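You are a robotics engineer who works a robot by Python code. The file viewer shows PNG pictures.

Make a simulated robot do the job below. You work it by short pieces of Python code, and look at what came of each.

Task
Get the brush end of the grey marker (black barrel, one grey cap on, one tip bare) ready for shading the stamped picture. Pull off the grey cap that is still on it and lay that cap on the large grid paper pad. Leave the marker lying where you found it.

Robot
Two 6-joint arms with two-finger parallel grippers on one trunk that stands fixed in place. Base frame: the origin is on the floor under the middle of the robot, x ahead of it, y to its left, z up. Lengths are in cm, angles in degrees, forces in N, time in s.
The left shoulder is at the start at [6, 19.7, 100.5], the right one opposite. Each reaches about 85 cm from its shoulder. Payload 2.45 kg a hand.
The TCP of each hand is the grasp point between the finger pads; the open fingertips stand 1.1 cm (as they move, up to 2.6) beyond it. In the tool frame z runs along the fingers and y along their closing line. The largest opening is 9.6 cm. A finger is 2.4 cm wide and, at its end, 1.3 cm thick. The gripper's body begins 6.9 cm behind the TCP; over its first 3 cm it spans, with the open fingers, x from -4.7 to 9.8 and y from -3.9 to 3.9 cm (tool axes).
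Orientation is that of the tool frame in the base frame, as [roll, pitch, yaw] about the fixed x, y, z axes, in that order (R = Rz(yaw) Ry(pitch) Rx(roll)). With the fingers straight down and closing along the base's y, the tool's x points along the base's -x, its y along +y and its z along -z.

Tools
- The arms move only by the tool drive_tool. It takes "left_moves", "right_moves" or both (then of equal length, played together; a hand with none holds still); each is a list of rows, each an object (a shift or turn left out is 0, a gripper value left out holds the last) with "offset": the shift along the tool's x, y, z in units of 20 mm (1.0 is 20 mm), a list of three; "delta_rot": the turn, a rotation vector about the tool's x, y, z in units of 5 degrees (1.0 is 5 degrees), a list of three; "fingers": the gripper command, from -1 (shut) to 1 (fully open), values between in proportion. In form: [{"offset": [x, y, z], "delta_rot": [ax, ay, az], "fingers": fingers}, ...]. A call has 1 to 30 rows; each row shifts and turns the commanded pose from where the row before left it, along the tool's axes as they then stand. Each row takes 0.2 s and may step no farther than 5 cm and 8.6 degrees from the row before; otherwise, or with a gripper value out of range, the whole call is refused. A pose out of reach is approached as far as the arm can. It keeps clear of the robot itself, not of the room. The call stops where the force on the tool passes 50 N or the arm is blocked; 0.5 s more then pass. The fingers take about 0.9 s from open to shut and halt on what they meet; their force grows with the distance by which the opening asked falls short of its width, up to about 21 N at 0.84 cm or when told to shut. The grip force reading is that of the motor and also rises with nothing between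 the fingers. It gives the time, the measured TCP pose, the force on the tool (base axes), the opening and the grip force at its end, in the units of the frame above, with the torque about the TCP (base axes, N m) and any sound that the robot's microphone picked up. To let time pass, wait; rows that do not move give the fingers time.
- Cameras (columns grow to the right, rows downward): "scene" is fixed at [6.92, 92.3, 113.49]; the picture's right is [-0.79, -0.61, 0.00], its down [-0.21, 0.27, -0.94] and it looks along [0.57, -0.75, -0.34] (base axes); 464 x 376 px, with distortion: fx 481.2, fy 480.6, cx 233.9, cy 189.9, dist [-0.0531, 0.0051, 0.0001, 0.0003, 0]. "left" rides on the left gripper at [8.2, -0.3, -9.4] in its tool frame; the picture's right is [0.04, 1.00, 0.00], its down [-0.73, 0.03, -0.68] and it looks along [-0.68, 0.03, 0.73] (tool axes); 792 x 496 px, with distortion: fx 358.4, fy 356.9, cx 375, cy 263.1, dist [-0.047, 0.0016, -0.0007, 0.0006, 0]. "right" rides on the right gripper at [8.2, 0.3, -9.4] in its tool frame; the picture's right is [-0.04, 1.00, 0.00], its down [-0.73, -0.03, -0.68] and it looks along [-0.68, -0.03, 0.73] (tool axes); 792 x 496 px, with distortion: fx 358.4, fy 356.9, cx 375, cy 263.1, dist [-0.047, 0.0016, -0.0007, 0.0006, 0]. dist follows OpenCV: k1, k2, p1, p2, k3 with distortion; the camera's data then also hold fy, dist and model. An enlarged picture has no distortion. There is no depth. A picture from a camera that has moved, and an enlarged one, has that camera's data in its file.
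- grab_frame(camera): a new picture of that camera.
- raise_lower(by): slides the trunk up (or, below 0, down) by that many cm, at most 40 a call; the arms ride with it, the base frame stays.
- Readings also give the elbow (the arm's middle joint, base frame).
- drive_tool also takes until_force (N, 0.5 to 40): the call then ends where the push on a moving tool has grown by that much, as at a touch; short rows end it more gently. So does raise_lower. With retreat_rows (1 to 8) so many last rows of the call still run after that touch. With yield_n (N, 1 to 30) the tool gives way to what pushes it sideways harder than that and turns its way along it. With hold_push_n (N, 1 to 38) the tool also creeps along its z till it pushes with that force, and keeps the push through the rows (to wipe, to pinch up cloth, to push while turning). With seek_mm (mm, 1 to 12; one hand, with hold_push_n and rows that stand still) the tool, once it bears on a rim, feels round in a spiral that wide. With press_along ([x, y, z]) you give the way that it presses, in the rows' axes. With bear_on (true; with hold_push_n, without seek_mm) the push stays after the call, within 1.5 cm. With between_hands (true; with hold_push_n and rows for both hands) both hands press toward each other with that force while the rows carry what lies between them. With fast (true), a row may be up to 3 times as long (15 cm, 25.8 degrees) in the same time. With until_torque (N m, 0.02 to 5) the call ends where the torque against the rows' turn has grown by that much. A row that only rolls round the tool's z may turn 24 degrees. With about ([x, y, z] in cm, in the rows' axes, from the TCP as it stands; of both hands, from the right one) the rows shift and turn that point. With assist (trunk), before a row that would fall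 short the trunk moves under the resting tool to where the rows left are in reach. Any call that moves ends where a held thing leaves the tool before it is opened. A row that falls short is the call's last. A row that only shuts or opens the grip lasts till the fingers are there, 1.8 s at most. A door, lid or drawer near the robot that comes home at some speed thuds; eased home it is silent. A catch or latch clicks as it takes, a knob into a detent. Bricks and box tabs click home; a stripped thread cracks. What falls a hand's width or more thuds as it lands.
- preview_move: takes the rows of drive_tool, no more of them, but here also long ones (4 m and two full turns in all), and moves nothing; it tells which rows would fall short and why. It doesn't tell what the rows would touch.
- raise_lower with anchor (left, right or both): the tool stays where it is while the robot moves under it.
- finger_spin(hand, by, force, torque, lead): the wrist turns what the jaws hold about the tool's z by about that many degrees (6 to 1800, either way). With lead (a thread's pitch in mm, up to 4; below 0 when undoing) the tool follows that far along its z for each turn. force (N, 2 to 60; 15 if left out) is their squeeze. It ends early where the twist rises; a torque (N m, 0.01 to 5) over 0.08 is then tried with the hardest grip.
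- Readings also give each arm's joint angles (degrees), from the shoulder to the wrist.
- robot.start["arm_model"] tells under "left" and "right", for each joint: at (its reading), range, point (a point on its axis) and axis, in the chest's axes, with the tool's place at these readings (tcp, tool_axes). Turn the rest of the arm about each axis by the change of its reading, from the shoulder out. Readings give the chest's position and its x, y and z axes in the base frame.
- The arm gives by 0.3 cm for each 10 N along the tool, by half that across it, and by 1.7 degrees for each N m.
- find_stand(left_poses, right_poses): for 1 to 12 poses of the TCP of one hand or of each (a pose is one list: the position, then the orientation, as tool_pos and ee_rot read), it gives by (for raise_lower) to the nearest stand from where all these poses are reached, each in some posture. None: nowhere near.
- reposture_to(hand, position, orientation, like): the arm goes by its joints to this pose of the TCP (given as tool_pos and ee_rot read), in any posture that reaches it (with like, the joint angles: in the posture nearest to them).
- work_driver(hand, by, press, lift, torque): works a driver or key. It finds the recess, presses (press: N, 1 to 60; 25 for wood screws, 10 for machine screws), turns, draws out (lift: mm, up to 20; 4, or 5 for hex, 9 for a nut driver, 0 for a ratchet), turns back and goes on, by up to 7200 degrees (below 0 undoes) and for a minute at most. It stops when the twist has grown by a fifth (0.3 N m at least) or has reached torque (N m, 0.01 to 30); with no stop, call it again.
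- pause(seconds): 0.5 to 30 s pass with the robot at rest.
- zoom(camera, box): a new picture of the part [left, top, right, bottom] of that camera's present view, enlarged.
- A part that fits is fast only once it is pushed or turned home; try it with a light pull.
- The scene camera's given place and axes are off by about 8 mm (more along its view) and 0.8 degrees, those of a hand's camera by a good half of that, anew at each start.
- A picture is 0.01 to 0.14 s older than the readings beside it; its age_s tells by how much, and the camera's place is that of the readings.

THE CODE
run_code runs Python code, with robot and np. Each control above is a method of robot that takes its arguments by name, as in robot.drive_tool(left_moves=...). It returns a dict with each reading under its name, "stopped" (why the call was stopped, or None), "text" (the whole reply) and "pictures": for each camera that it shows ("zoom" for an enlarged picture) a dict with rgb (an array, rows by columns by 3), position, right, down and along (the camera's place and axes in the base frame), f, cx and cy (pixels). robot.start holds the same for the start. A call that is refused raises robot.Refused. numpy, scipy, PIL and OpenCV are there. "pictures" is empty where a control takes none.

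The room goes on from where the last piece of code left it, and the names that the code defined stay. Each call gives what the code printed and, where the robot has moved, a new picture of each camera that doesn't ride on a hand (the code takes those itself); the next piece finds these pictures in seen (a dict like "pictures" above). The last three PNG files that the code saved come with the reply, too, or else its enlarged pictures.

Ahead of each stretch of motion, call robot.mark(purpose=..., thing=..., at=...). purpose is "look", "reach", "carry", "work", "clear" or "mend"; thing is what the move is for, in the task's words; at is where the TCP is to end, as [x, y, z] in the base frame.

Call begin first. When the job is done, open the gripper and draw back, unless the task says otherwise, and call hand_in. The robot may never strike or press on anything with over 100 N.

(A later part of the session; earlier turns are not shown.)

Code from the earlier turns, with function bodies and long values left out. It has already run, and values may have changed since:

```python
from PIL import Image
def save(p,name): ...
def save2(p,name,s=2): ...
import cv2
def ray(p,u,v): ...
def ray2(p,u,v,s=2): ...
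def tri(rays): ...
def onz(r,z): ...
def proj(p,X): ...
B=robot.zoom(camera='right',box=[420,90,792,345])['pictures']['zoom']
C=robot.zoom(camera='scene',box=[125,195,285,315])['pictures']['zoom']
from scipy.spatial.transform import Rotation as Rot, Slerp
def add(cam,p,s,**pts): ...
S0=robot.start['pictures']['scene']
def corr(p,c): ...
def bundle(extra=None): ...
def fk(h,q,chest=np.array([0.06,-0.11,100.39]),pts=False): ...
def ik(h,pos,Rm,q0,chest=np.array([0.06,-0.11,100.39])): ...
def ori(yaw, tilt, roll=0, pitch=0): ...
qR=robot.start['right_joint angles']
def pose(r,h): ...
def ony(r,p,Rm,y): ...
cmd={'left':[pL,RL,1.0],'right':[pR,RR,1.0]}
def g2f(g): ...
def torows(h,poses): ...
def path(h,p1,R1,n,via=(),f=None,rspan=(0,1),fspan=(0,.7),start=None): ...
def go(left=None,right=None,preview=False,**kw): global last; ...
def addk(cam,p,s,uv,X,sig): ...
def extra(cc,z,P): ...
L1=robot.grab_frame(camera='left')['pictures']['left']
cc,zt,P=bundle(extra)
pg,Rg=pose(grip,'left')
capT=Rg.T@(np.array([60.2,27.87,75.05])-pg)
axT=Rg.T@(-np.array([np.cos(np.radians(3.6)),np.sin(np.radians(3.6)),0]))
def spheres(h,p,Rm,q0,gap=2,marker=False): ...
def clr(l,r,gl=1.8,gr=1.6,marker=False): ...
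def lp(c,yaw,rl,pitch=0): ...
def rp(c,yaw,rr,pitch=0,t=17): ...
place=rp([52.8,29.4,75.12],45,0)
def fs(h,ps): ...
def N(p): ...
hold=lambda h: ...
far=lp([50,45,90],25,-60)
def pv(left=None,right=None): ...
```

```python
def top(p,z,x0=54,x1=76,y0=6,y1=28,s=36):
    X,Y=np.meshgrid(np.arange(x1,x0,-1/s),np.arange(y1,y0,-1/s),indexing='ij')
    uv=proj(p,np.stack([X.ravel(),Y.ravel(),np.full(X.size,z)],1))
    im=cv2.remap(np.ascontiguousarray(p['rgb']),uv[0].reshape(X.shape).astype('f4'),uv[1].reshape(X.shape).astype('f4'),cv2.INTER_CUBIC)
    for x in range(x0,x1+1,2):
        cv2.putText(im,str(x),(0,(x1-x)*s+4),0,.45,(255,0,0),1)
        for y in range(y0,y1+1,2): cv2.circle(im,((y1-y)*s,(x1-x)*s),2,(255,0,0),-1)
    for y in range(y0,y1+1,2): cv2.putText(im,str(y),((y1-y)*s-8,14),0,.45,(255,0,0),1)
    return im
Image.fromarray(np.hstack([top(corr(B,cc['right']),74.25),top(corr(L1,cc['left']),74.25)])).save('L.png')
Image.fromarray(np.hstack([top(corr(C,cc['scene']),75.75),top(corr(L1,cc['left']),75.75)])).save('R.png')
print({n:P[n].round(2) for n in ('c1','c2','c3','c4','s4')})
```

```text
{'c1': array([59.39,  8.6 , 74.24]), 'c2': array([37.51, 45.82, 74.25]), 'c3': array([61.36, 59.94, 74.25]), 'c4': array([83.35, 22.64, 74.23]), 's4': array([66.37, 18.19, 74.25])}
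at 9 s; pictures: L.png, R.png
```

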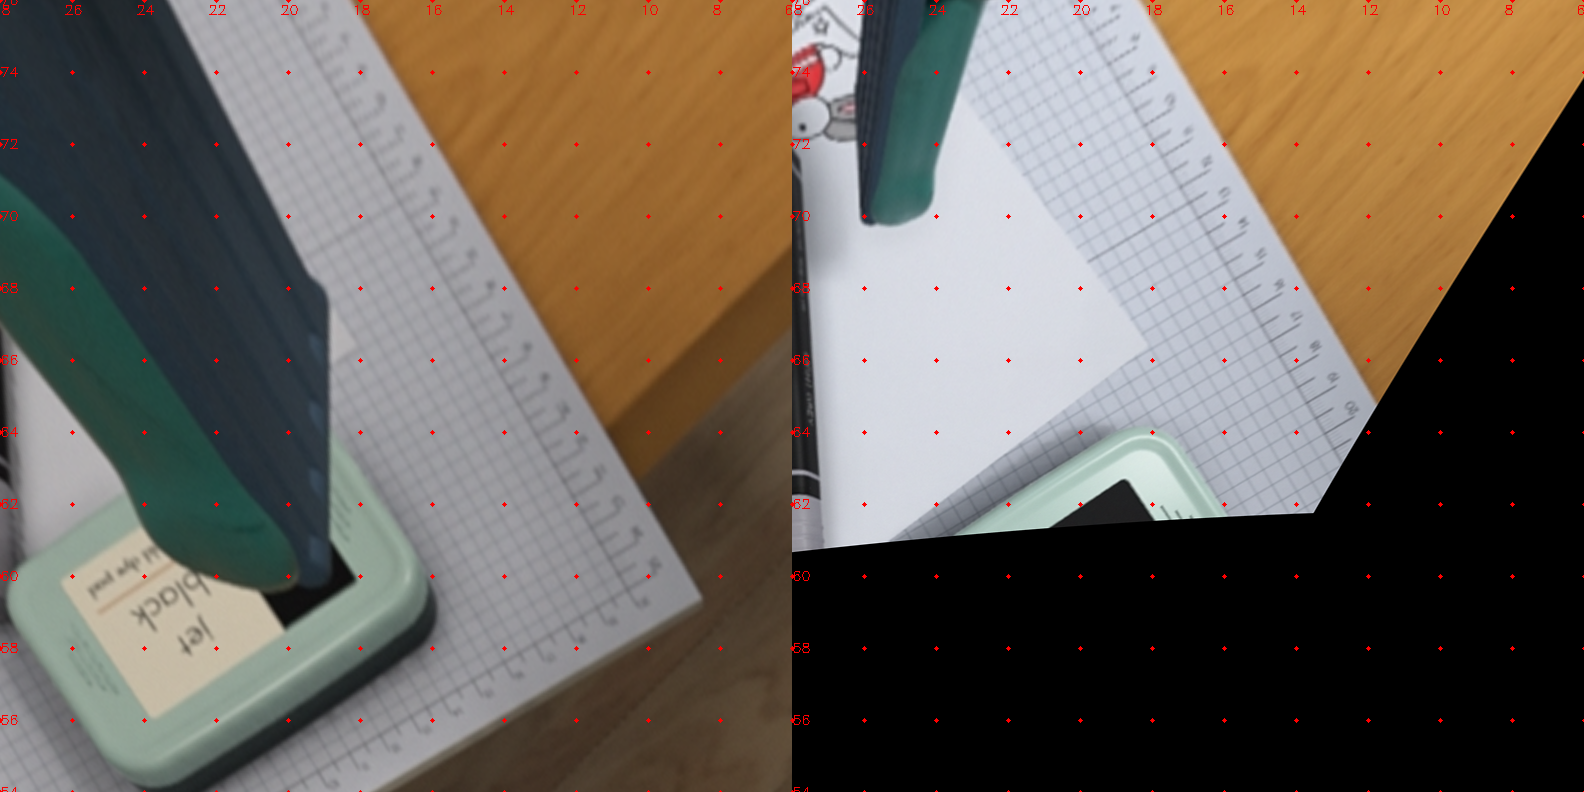

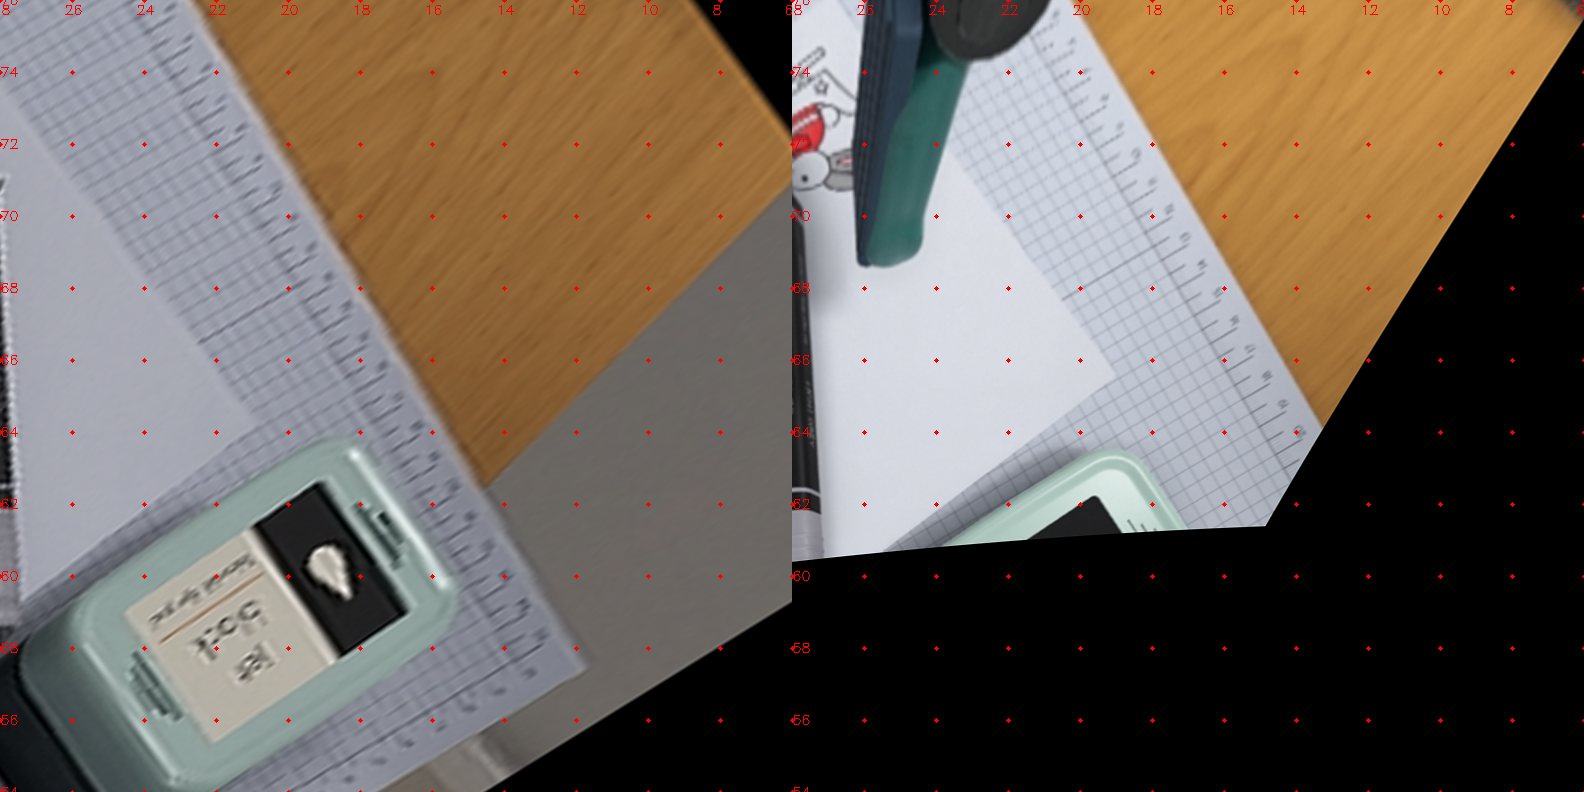

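```python
spot=np.array([66.0,15.7,75.12])
for yaw in (40,45,50,55):
    for t in (20,23,26):
        pl=rp(spot,yaw,0,t=t);q,e=ik('right',*pl,[-32,70,0,60,20,50,-20])
        print(yaw,t,q,e,pv([N(far),N(far)],[hold('right'),N(pl)])[:120])
TR=23
place=rp(spot,52,0,t=TR)
for c,yaw,rl in (([54,21,86],25,-60),([54,20,86],20,-60),([55,20,86],25,-60),([55,19,86],20,-62),([53,19,86],20,-62)):
    c=np.array(c,float);ml=lp(c,yaw,rl);mr=rp(c,yaw,rl+90,t=TR);prer=(mr[0]-6*mr[1][:,2],mr[1]);a=ml[1]@axT
    l2=(ml[0]-2.5*a,ml[1]);r2=(mr[0]+2.5*a,mr[1])
    ps=path('right',place[0]+[0,0,1],place[1],14,via=[r2[0]+[2,-7,0],place[0]+[-1,-2,8]],start=(*r2,-1))
    print(c,yaw,rl,clr(ml,mr,gr=4),clr(l2,r2)[2:])
    print([float(clr(l2,p,marker=True)[0]) for p in ps])
    print(pv([N(ml),N(ml),N(l2)]+[N(l2)]*14,[(*prer,g2f(4)),N(mr),N(r2)]+ps))
```

```text
40 20 [-27.1  87.5   0.   31.7 -16.5  51.4  -6.3] 0.0 right hand would fall short: row 2 (row 2: the arm would meet the robot's body; short by 1.6 cm and 2.0 degrees; no clea
40 23 [-26.8  83.2   0.   41.9 -17.7  42.6  -4.5] 0.0 every row is in reach
40 26 [-26.4  80.3   0.   49.2 -19.   35.3  -3. ] 0.0 every row is in reach
45 20 [-26.5  88.2   0.   29.7 -14.   52.8 -13.4] 0.0 right hand would fall short: row 2 (row 2: the arm would meet the robot's body; short by 0.8 cm and 1.0 degrees; no clea
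45 23 [-26.   83.6   0.   40.4 -14.4  43.8 -12.5] 0.0 every row is in reach
45 26 [-25.5  80.6   0.   47.9 -14.5  36.4 -12.1] 0.0 every row is in reach
50 20 [-25.9  89.5   0.   26.3 -11.5  55.2 -20.5] 0.0 right hand would fall short: row 2 (row 2: the arm would meet the robot's body; short by 0.6 cm and 1.0 degrees; no clea
50 23 [-25.3  84.4   0.   38.2 -11.2  45.6 -20.3] 0.0 every row is in reach
50 26 [-24.7  81.3   0.   45.9 -10.4  38.2 -20.9] 0.0 every row is in reach
55 20 [-25.3  92.3   0.   19.8  -9.2  59.4 -27.6] 0.0 right hand would fall short: row 2 (row 2: the arm would meet the robot's body; short by 0.8 cm and 1.0 degrees; no clea
55 23 [-24.6  85.6   0.   35.   -8.2  48.2 -27.8] 0.0 every row is in reach
55 26 [-24.   82.2   0.   43.1  -6.6  40.8 -29.1] 0.0 every row is in reach
[54. 21. 86.] 25 -60 (np.float64(3.6), array([56, 58]), array([ 26.7,  42.4,   0. ,  90.9,  58. ,  52.4, -44. ]), array([-31.2,  58.1,   0. ,  81.2,  20.4,  25.7,  -6.5]), 0.0) (array([ 26.6,  45.7,   0. ,  83.2,  55.3,  54.8, -39.4]), array([-31.6,  54.6,   0. ,  89. ,  23.8,  21.8,  -9.9]), 0.0)
[2.7, 2.7, 2.8, 3.1, 3.6, 4.4, 5.6, 6.8, 7.2, 7.4, 6.5, 5.8, 5.5, 5.4]
every row is in reach
[54. 20. 86.] 20 -60 (np.float64(3.6), array([56, 58]), array([ 25.1,  44.7,   0. ,  86.8,  54. ,  55.8, -41.8]), array([-31.4,  56.1,   0. ,  85.5,  18.2,  20.9,  -0.7]), 0.0) (array([ 24.8,  48.2,   0. ,  78.8,  51.8,  58.4, -37.3]), array([-32. ,  52.8,   0. ,  92.9,  21.7,  17. ,  -3.8]), 0.0)
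[2.7, 2.6, 2.6, 2.7, 3.0, 3.8, 4.8, 5.8, 6.0, 5.8, 4.8, 4.1, 3.8, 3.7]
every row is in reach
[55. 20. 86.] 25 -60 (np.float64(3.6), array([56, 58]), array([ 25.2,  43.5,   0. ,  89.6,  58.4,  51.7, -43. ]), array([-29.7,  58.3,   0. ,  80. ,  20.4,  27.1,  -7.7]), 0.0) (array([ 25.1,  46.8,   0. ,  81.8,  55.5,  54.1, -38.2]), array([-30.1,  54.6,   0. ,  87.9,  23.6,  23.1, -11. ]), 0.0)
[2.7, 2.7, 2.8, 3.0, 3.4, 4.0, 5.0, 6.0, 6.2, 6.4, 5.4, 4.7, 4.4, 4.3]
every row is in reach
[55. 19. 86.] 20 -62 (np.float64(3.6), array([56, 58]), array([ 24.4,  46.5,   0. ,  85.1,  56.1,  56.6, -42.3]), array([-30.7,  56.2,   0. ,  83.9,  12.7,  22.5,   3.2]), 0.0) (array([ 24.1,  50.1,   0. ,  76.9,  53.8,  59.2, -37.7]), array([-31.3,  52.9,   0. ,  91.4,  14.8,  18.5,   1.4]), 0.0)
[2.7, 2.6, 2.6, 2.7, 2.9, 3.4, 4.3, 4.9, 4.9, 4.9, 3.8, 3.1, 2.7, 2.6]
every row is in reach
[53. 19. 86.] 20 -62 (np.float64(3.6), array([56, 58]), array([ 25.4,  43.9,   0. ,  90.6,  57.4,  55.6, -45.7]), array([-31.9,  54.1,   0. ,  89.2,  13.6,  19.3,   3.2]), 0.0) (array([ 25.1,  47.2,   0. ,  82.9,  55.1,  57.9, -41.2]), array([-32.6,  50.9,   0. ,  96.2,  16.2,  15.5,   1.2]), 0.0)
[2.7, 2.6, 2.5, 2.5, 2.8, 3.6, 4.6, 5.4, 5.5, 5.1, 4.1, 3.5, 3.2, 3.1]
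every row is in reach
at 9 s; pictures: scene
```

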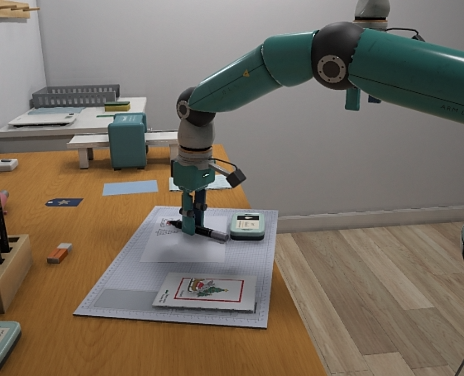

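```python
TR=24;MY=25;MR=-60
c=np.array([54,21,86.]);ml=lp(c,MY,MR);mr=rp(c,MY,MR+90,t=TR);prer=(mr[0]-4.5*mr[1][:,2],mr[1])
n=19
pl_=path('left',ml[0],ml[1],n,via=[pg+[0,.5,6],pg+[0,.5,10]],rspan=(.2,1))
pr_=path('right',prer[0],prer[1],n,via=[prer[0]-5*mr[1][:,2]],f=g2f(3.6),rspan=(0,.9))
cl=[float(clr(a,b,gr=4.8*(b[2]+1),marker=True)[0]) for a,b in zip(pl_,pr_)];print(cl)
print(np.round([a[0]+a[1]@(capT+1.6*axT) for a in pl_[:9]],1))
t=pv(pl_,pr_);print(t)
if t.startswith('every') and min(cl)>2:
    robot.mark(purpose='carry',thing='grey marker',at=ml[0].round(1).tolist())
    go(left=pl_,right=pr_)
    L4=robot.grab_frame(camera='left')['pictures']['left']
    R4=robot.grab_frame(camera='right')['pictures']['right']
    u,v=proj(corr(S0,cc['scene']),c)
    S4=robot.zoom(camera='scene',box=[int(u-55),int(v-55),int(u+45),int(v+27)])['pictures']['zoom']
    save2(L4,'L.png');save2(R4,'R.png');save2(S4,'Z.png',3)
```

```text
[13.5, 13.6, 13.6, 13.5, 13.7, 14.2, 14.9, 15.3, 13.9, 12.4, 11.0, 9.8, 8.9, 8.0, 6.4, 5.2, 4.3, 3.7, 3.5]
[[58.6 27.7 75.2]
 [58.6 27.8 75.5]
 [58.6 27.8 76. ]
 [58.6 27.9 76.7]
 [58.6 27.8 77.5]
 [58.6 27.7 78.5]
 [58.5 27.5 79.5]
 [58.4 27.1 80.7]
 [58.  26.5 81.8]]
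every row is in reach
None
clock: 13.2
left_tool_pos: [59.07, 25.24, 87.13]
left_ee_rot: [-120.3, 2.7, -151.0]
left_ft_force: [0.4, -0.3, 0.6]
left_wrist_torque: [0.0, 0.04, -0.02]
left_finger_gap: 1.76
left_gripper_force: 19.3
left_joint angles: [26.3, 42.1, 0.0, 90.9, 57.6, 52.2, -43.7]
left_elbow: [28.48, 38.22, 117.54]
right_tool_pos: [52.91, 17.3, 91.27]
right_ee_rot: [147.7, 20.9, -167.6]
right_ft_force: [-0.3, 0.6, -0.4]
right_wrist_torque: [-0.01, -0.02, 0.01]
right_finger_gap: 3.73
right_gripper_force: 0.2
right_joint angles: [-30.7, 50.4, 0.0, 87.7, 20.1, 25.8, -6.6]
right_elbow: [30.01, -12.64, 123.12]
left joints allow a turn about the tool's z of: [120.0, -210.0]
right joints allow a turn about the tool's z of: [180.0, -160.0]
trunk travel left (down, up): [-48.0, 11.0]
chest position: [0.07, -0.11, 100.39]
chest axes: [[1.0, 0.0, -0.0007], [0.0, 1.0, 0.0], [0.0007, 0.0, 1.0]]
at 13 s; pictures: scene, L.png, R.png, Z.png
```

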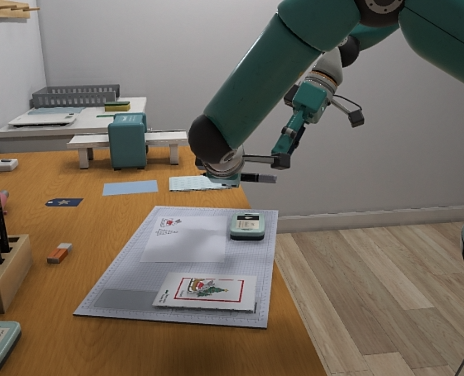

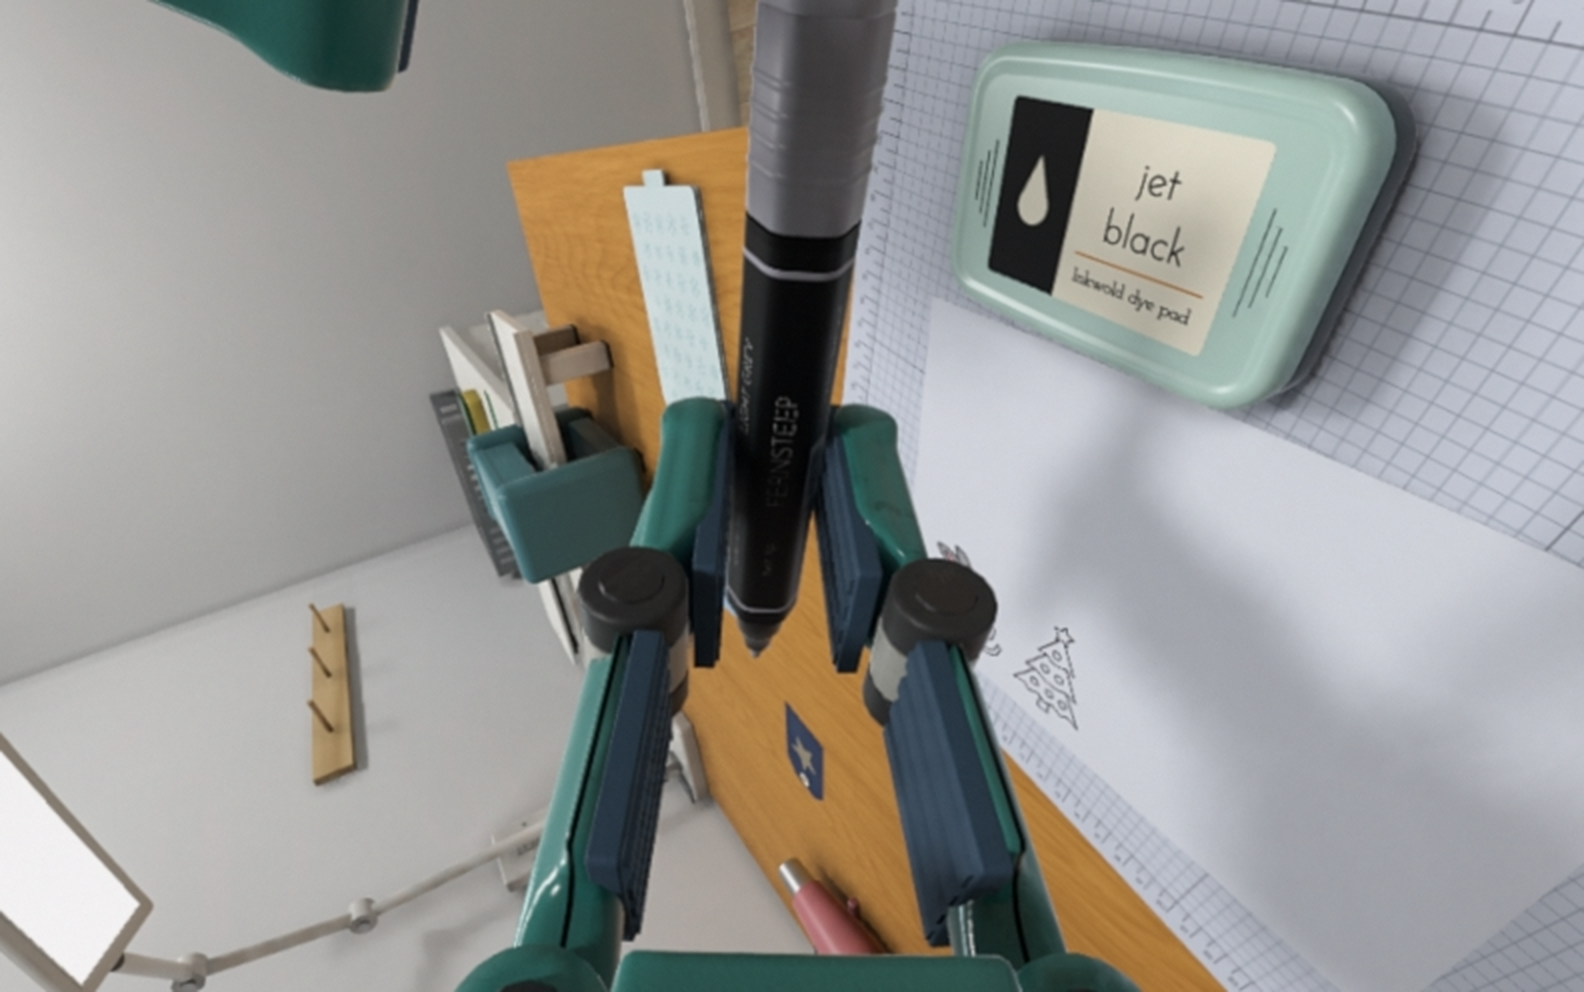

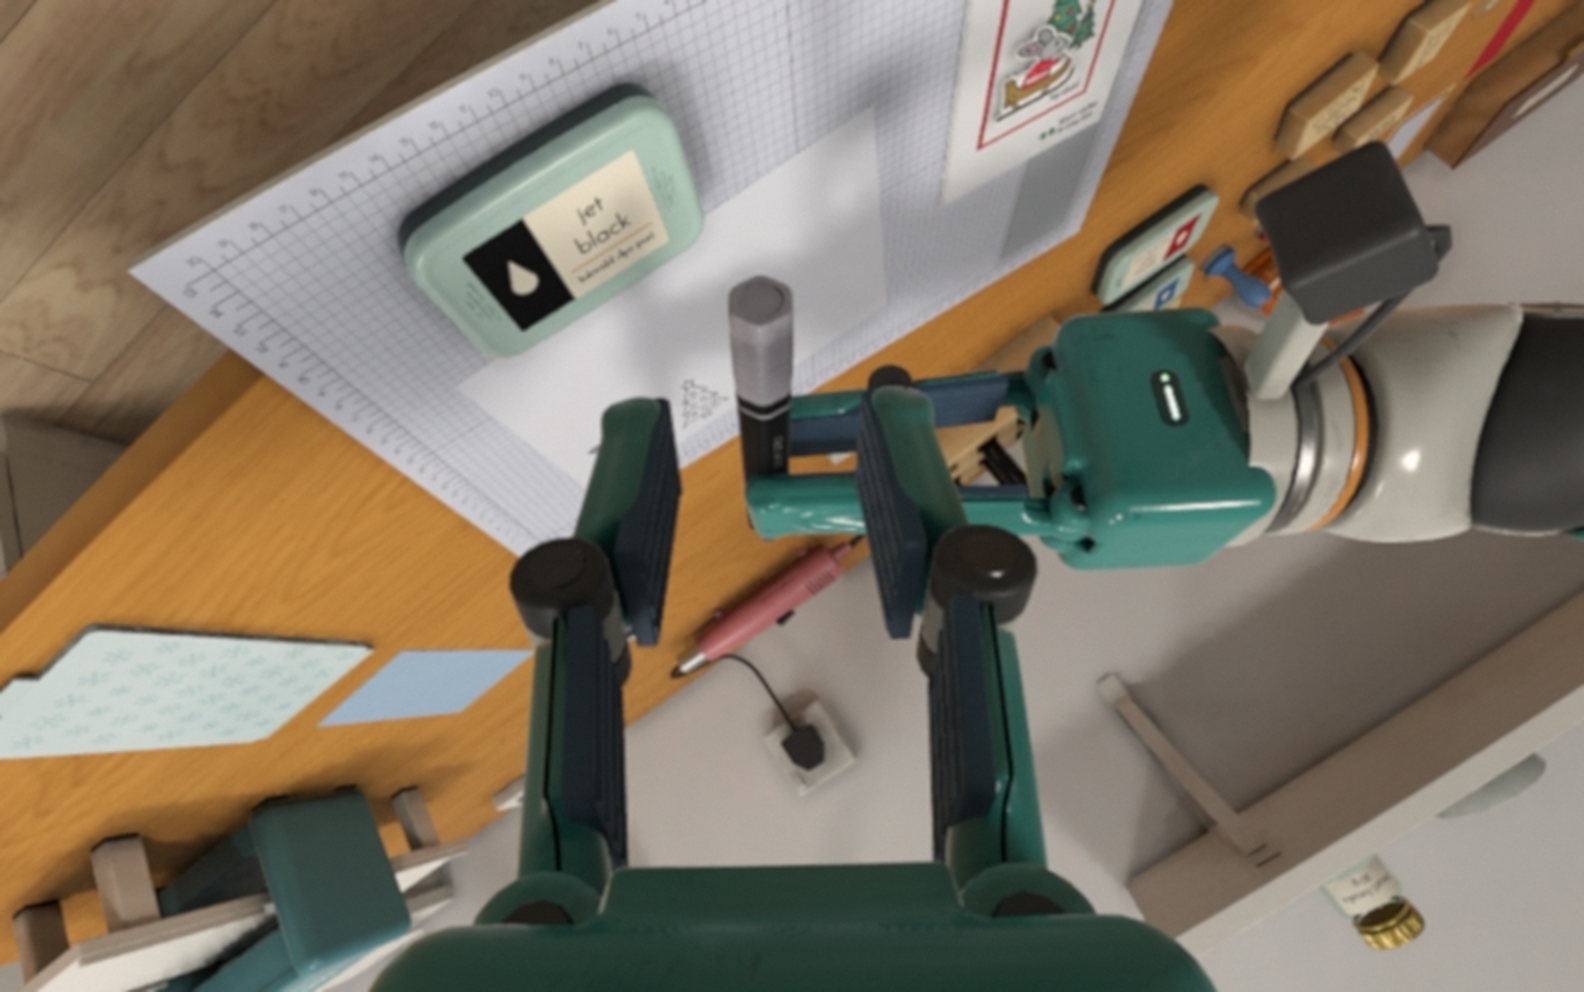

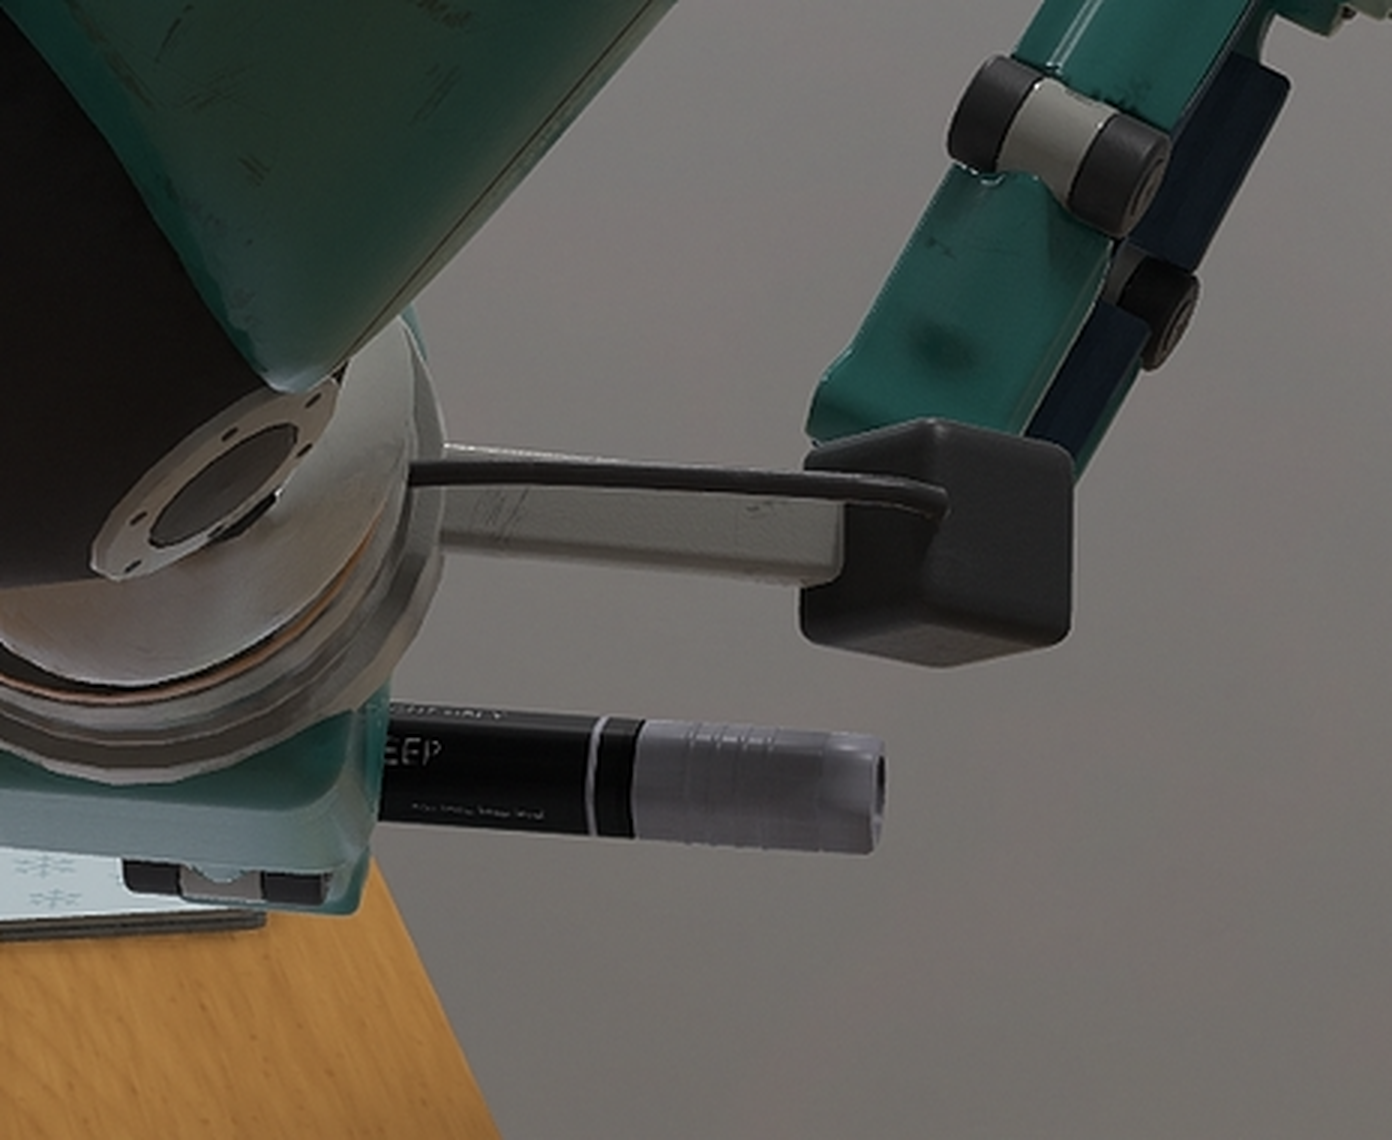

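```python
p4,Q4=pose(last,'left');r4,T4=pose(last,'right')
print(ml[0],p4,prer[0],r4)
print(Rot.from_matrix(ml[1].T@Q4).as_rotvec(degrees=True),Rot.from_matrix(prer[1].T@T4).as_rotvec(degrees=True))
cw=p4+Q4@capT;aw=Q4@axT
print('cap centre by left',T4.T@(cw-r4),'axis',T4.T@aw)
e,_=tri([ray2(corr(R4,cc['right']),761,300),ray2(corr(S4,cc['scene']),879,792,3)]);print('end',T4.T@(e-r4),_, 'pred',T4.T@(cw+1.6*aw-r4))
for t in(-1.63,1.6): print((proj(corr(R4,cc['right']),cw+t*aw)+.5)*2,(proj(corr(S4,cc['scene']),cw+t*aw)+.5)*3,(proj(corr(L4,cc['left']),cw+t*aw-.77*Q4[:,2])+.5)*2)
print('c1',onz(ray2(corr(R4,cc['right']),129,271),74.25),'s4',onz(ray2(corr(R4,cc['right']),456,386),74.25))
H4=robot.zoom(camera='right',box=[300,125,470,275])['pictures']['zoom'];save2(H4,'R.png')
```

```text
[58.98175015 25.32008555 87.0449743 ] [59.07 25.24 87.13] [52.8411186  17.13325131 91.22161359] [52.91 17.3  91.27]
[-0.37999975 -0.01382035  0.34120464] [ 0.01006595 -0.25762823 -0.10777081]
cap centre by left [ 0.06798929 -0.18262351  6.47458461] axis [ 0.91384406  0.00142638 -0.4060628 ]
end [ 1.56257398 -0.03646367  6.02087477] [0.01, 0.01] pred [ 1.53013979 -0.18034131  5.82488413]
[758.53997999 386.75275177] [647.26886931 765.5345588 ] [796.69205398 225.08798569]
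[755.02991033 305.61225457] [885.60180325 781.00015274] [827.49161662 -90.0894826 ]
c1 [59.51  8.71 74.25] s4 [66.51 18.1  74.25]
at 13 s; pictures: R.png
```

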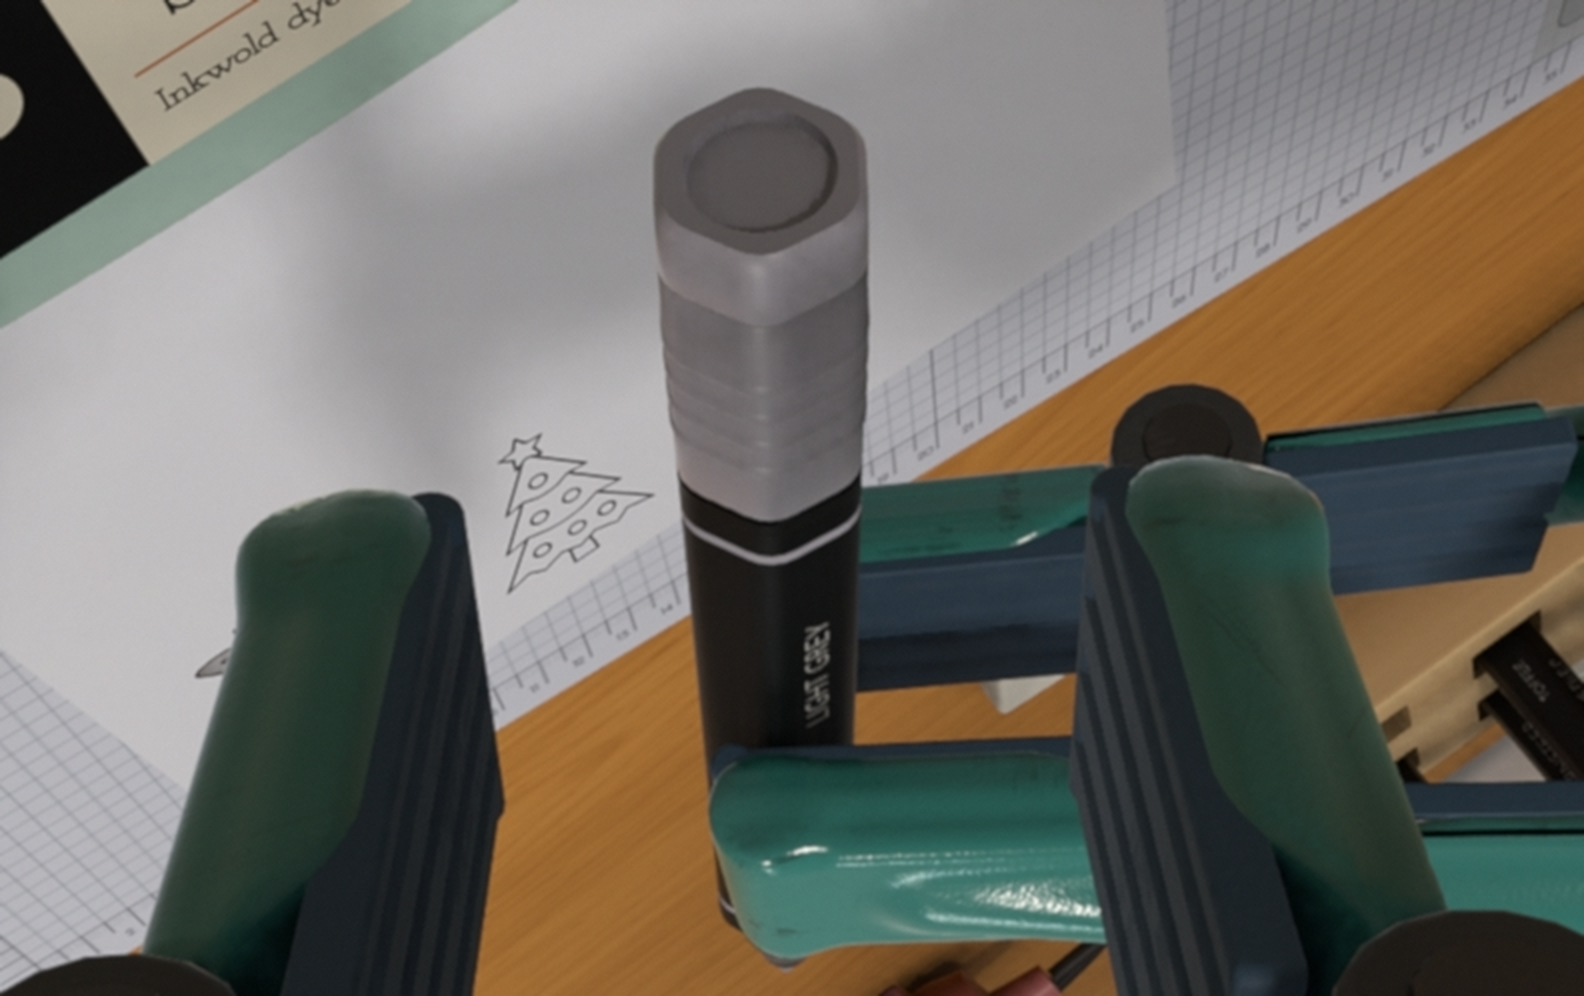

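```python
cmd['left']=[p4,Q4,-1.];cmd['right']=[r4,T4,g2f(3.6)]
g=r4+T4@[0.12,-0.07,4.5]
robot.mark(purpose='reach',thing='grey cap',at=g.round(1).tolist())
go(right=path('right',g,T4,6,f=g2f(2.8),fspan=(.2,1)))
L5=robot.grab_frame(camera='left')['pictures']['left']
H5=robot.zoom(camera='right',box=[300,150,470,300])['pictures']['zoom']
S5=robot.zoom(camera='scene',box=[228,140,305,203])['pictures']['zoom']
save2(L5,'L.png');save2(H5,'R.png');save2(S5,'Z.png',3)
```

```text
None
clock: 14.8
left_tool_pos: [59.07, 25.25, 87.13]
left_ee_rot: [-120.3, 2.7, -151.0]
left_ft_force: [-0.2, 0.0, -0.5]
left_wrist_torque: [0.0, -0.02, 0.05]
left_finger_gap: 1.74
left_gripper_force: 19.5
left_joint angles: [26.3, 42.1, 0.0, 90.9, 57.6, 52.2, -43.7]
left_elbow: [28.48, 38.22, 117.54]
right_tool_pos: [53.68, 20.0, 87.85]
right_ee_rot: [147.7, 20.8, -167.5]
right_ft_force: [0.0, -0.8, -0.2]
right_wrist_torque: [0.02, 0.03, -0.02]
right_finger_gap: 2.95
right_gripper_force: 0.0
right_joint angles: [-31.5, 57.2, 0.0, 82.8, 20.9, 24.0, -6.8]
right_elbow: [31.47, -10.08, 120.07]
right joints allow a turn about the tool's z of: [180.0, -160.0]
trunk travel left (down, up): [-48.0, 11.0]
chest position: [0.07, -0.1, 100.39]
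chest axes: [[1.0, 0.0, -0.0007], [0.0, 1.0, -0.0001], [0.0007, 0.0001, 1.0]]
at 15 s; pictures: scene, L.png, R.png, Z.png
```

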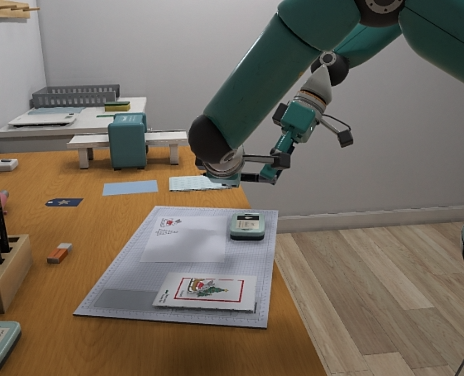

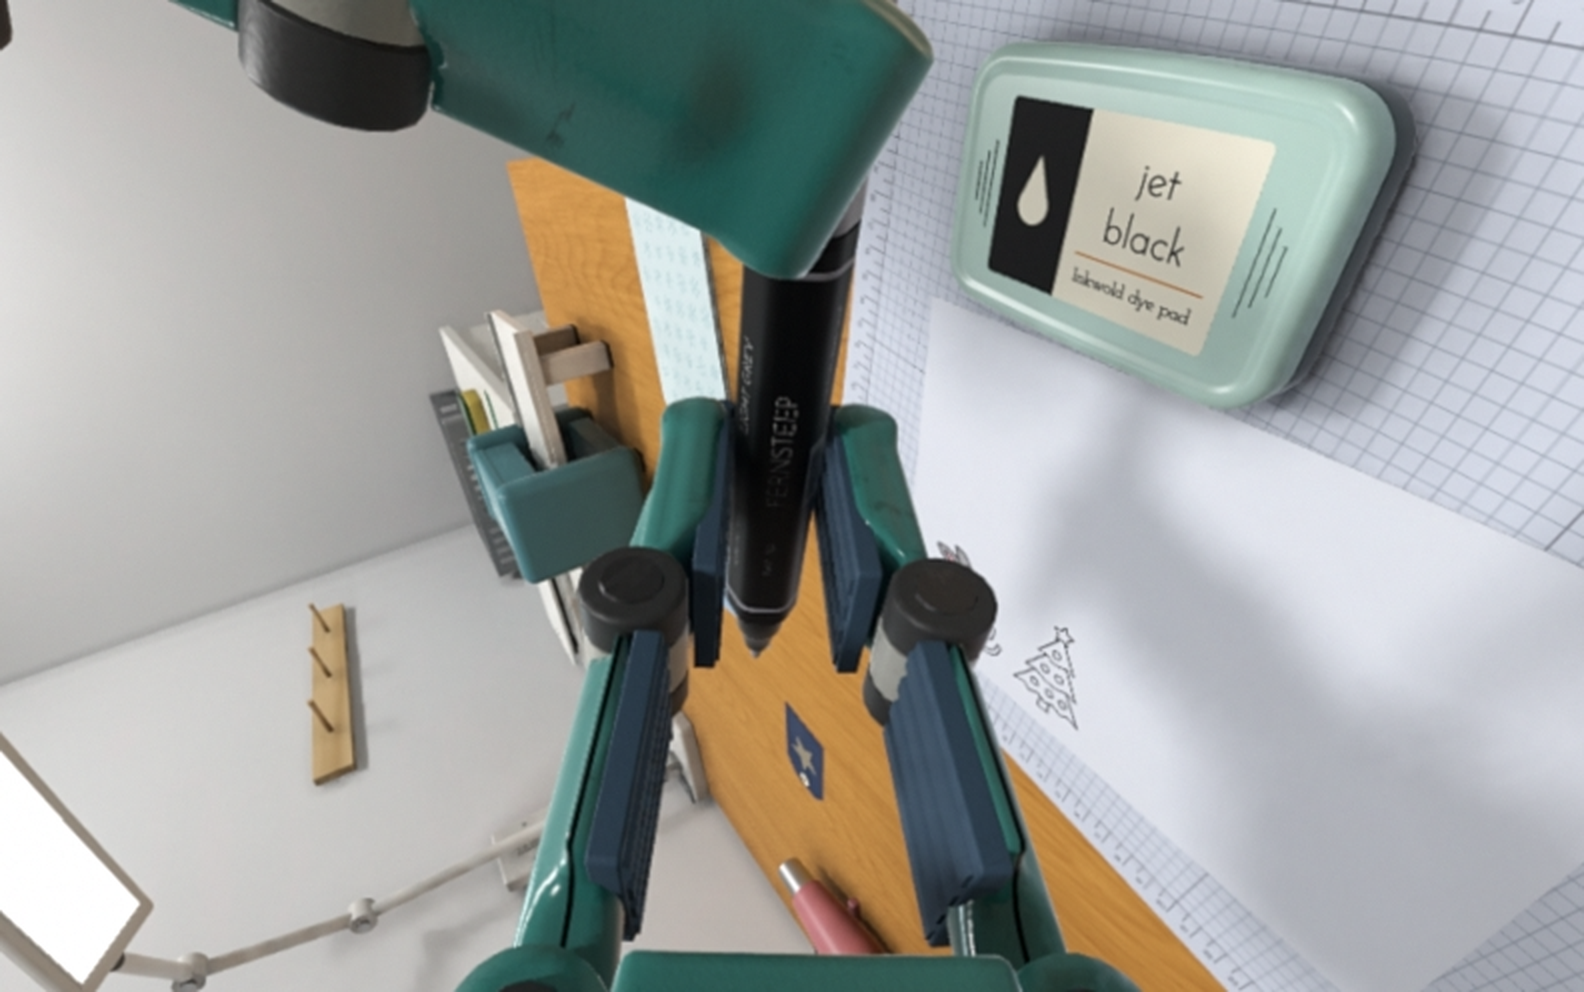

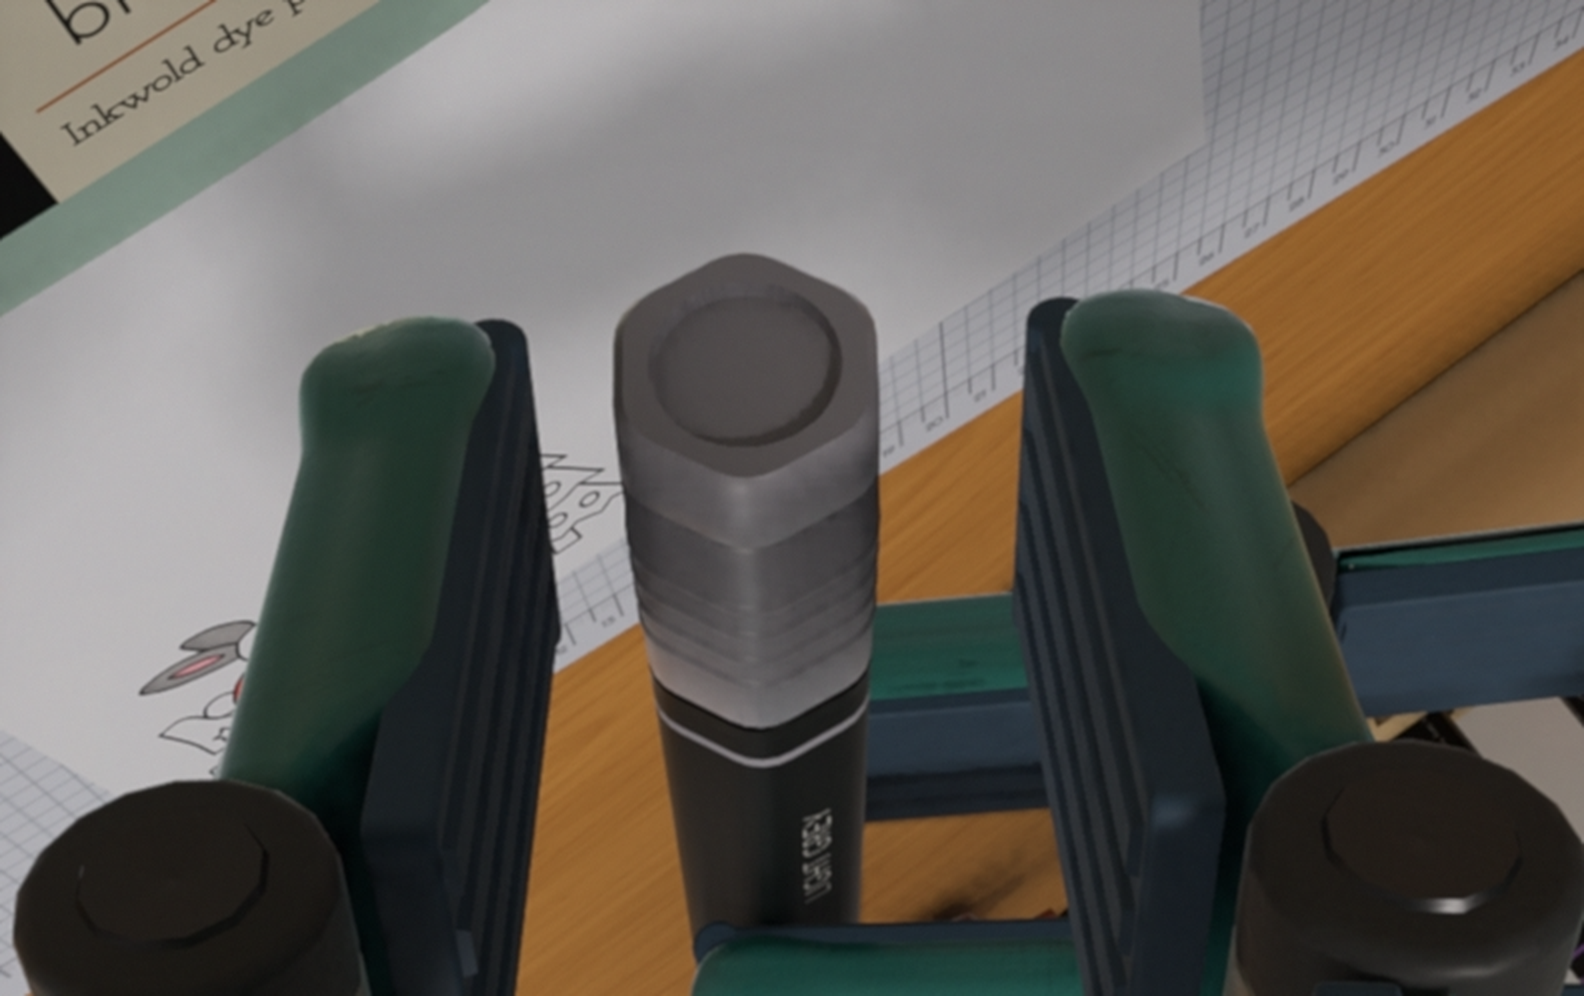

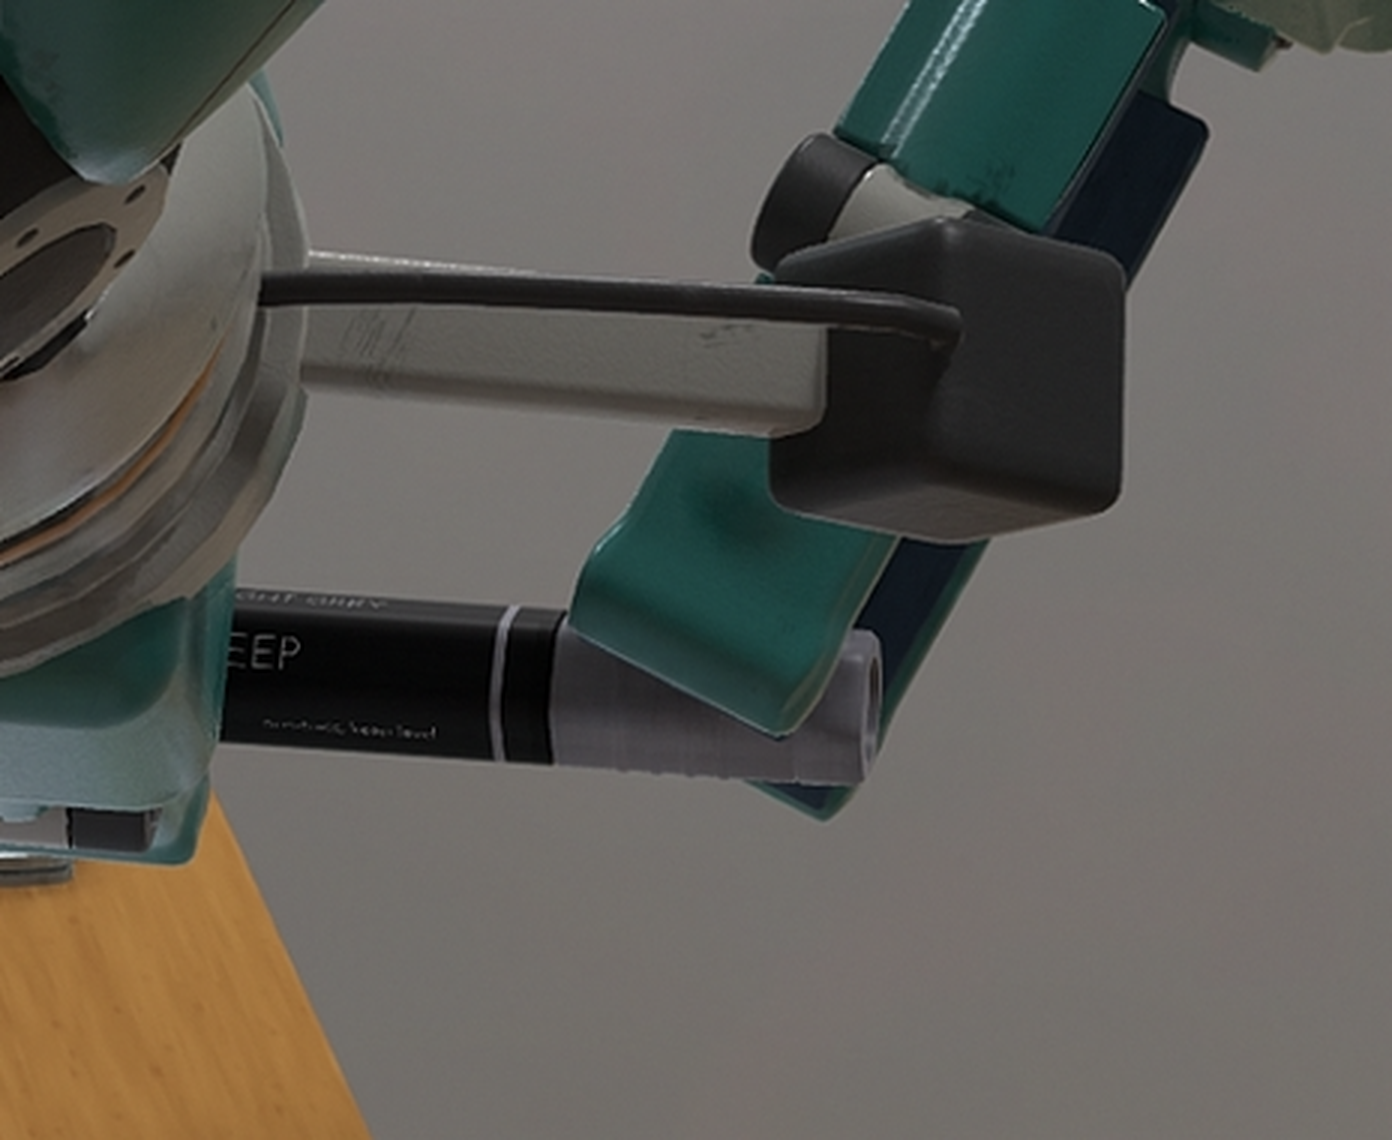

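```python
g,Tg,_=cmd['right']
g=g+Tg@[0.03,-0.17,0.03]
go(right=[(g,Tg,g2f(2.2)),(g,Tg,g2f(1.4)),(g,Tg,-1),(g,Tg,-1)])
L6=robot.grab_frame(camera='left')['pictures']['left']
H6=robot.zoom(camera='right',box=[300,150,470,300])['pictures']['zoom']
S6=robot.zoom(camera='scene',box=[228,140,305,203])['pictures']['zoom']
save2(L6,'L.png');save2(H6,'R.png',1);save2(S6,'Z.png',2)
```

```text
None
clock: 16.1
left_tool_pos: [59.07, 25.21, 87.09]
left_ee_rot: [-120.3, 2.8, -151.0]
left_ft_force: [-0.4, -1.6, -0.9]
left_mean force: [0.13, -0.48, -0.51]
left_wrist_torque: [0.02, -0.06, 0.06]
left_finger_gap: 1.74
left_gripper_force: 18.8
left_joint angles: [26.3, 42.1, 0.0, 91.1, 57.7, 52.0, -43.9]
left_elbow: [28.48, 38.22, 117.54]
right_tool_pos: [53.65, 19.67, 87.74]
right_ee_rot: [147.6, 20.6, -167.6]
right_ft_force: [0.5, 1.4, 0.9]
right_mean force: [0.27, 0.45, 0.58]
right_wrist_torque: [0.06, 0.02, 0.01]
right_finger_gap: 1.5
right_gripper_force: 20.8
right_joint angles: [-31.2, 57.2, 0.0, 82.9, 21.5, 24.0, -7.6]
right_elbow: [31.76, -10.26, 120.11]
right joints allow a turn about the tool's z of: [180.0, -160.0]
trunk travel left (down, up): [-48.0, 11.0]
chest position: [0.08, -0.1, 100.39]
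chest axes: [[1.0, 0.0, -0.0008], [0.0, 1.0, -0.0001], [0.0008, 0.0001, 1.0]]
at 16 s; pictures: scene, L.png, R.png, Z.png
```

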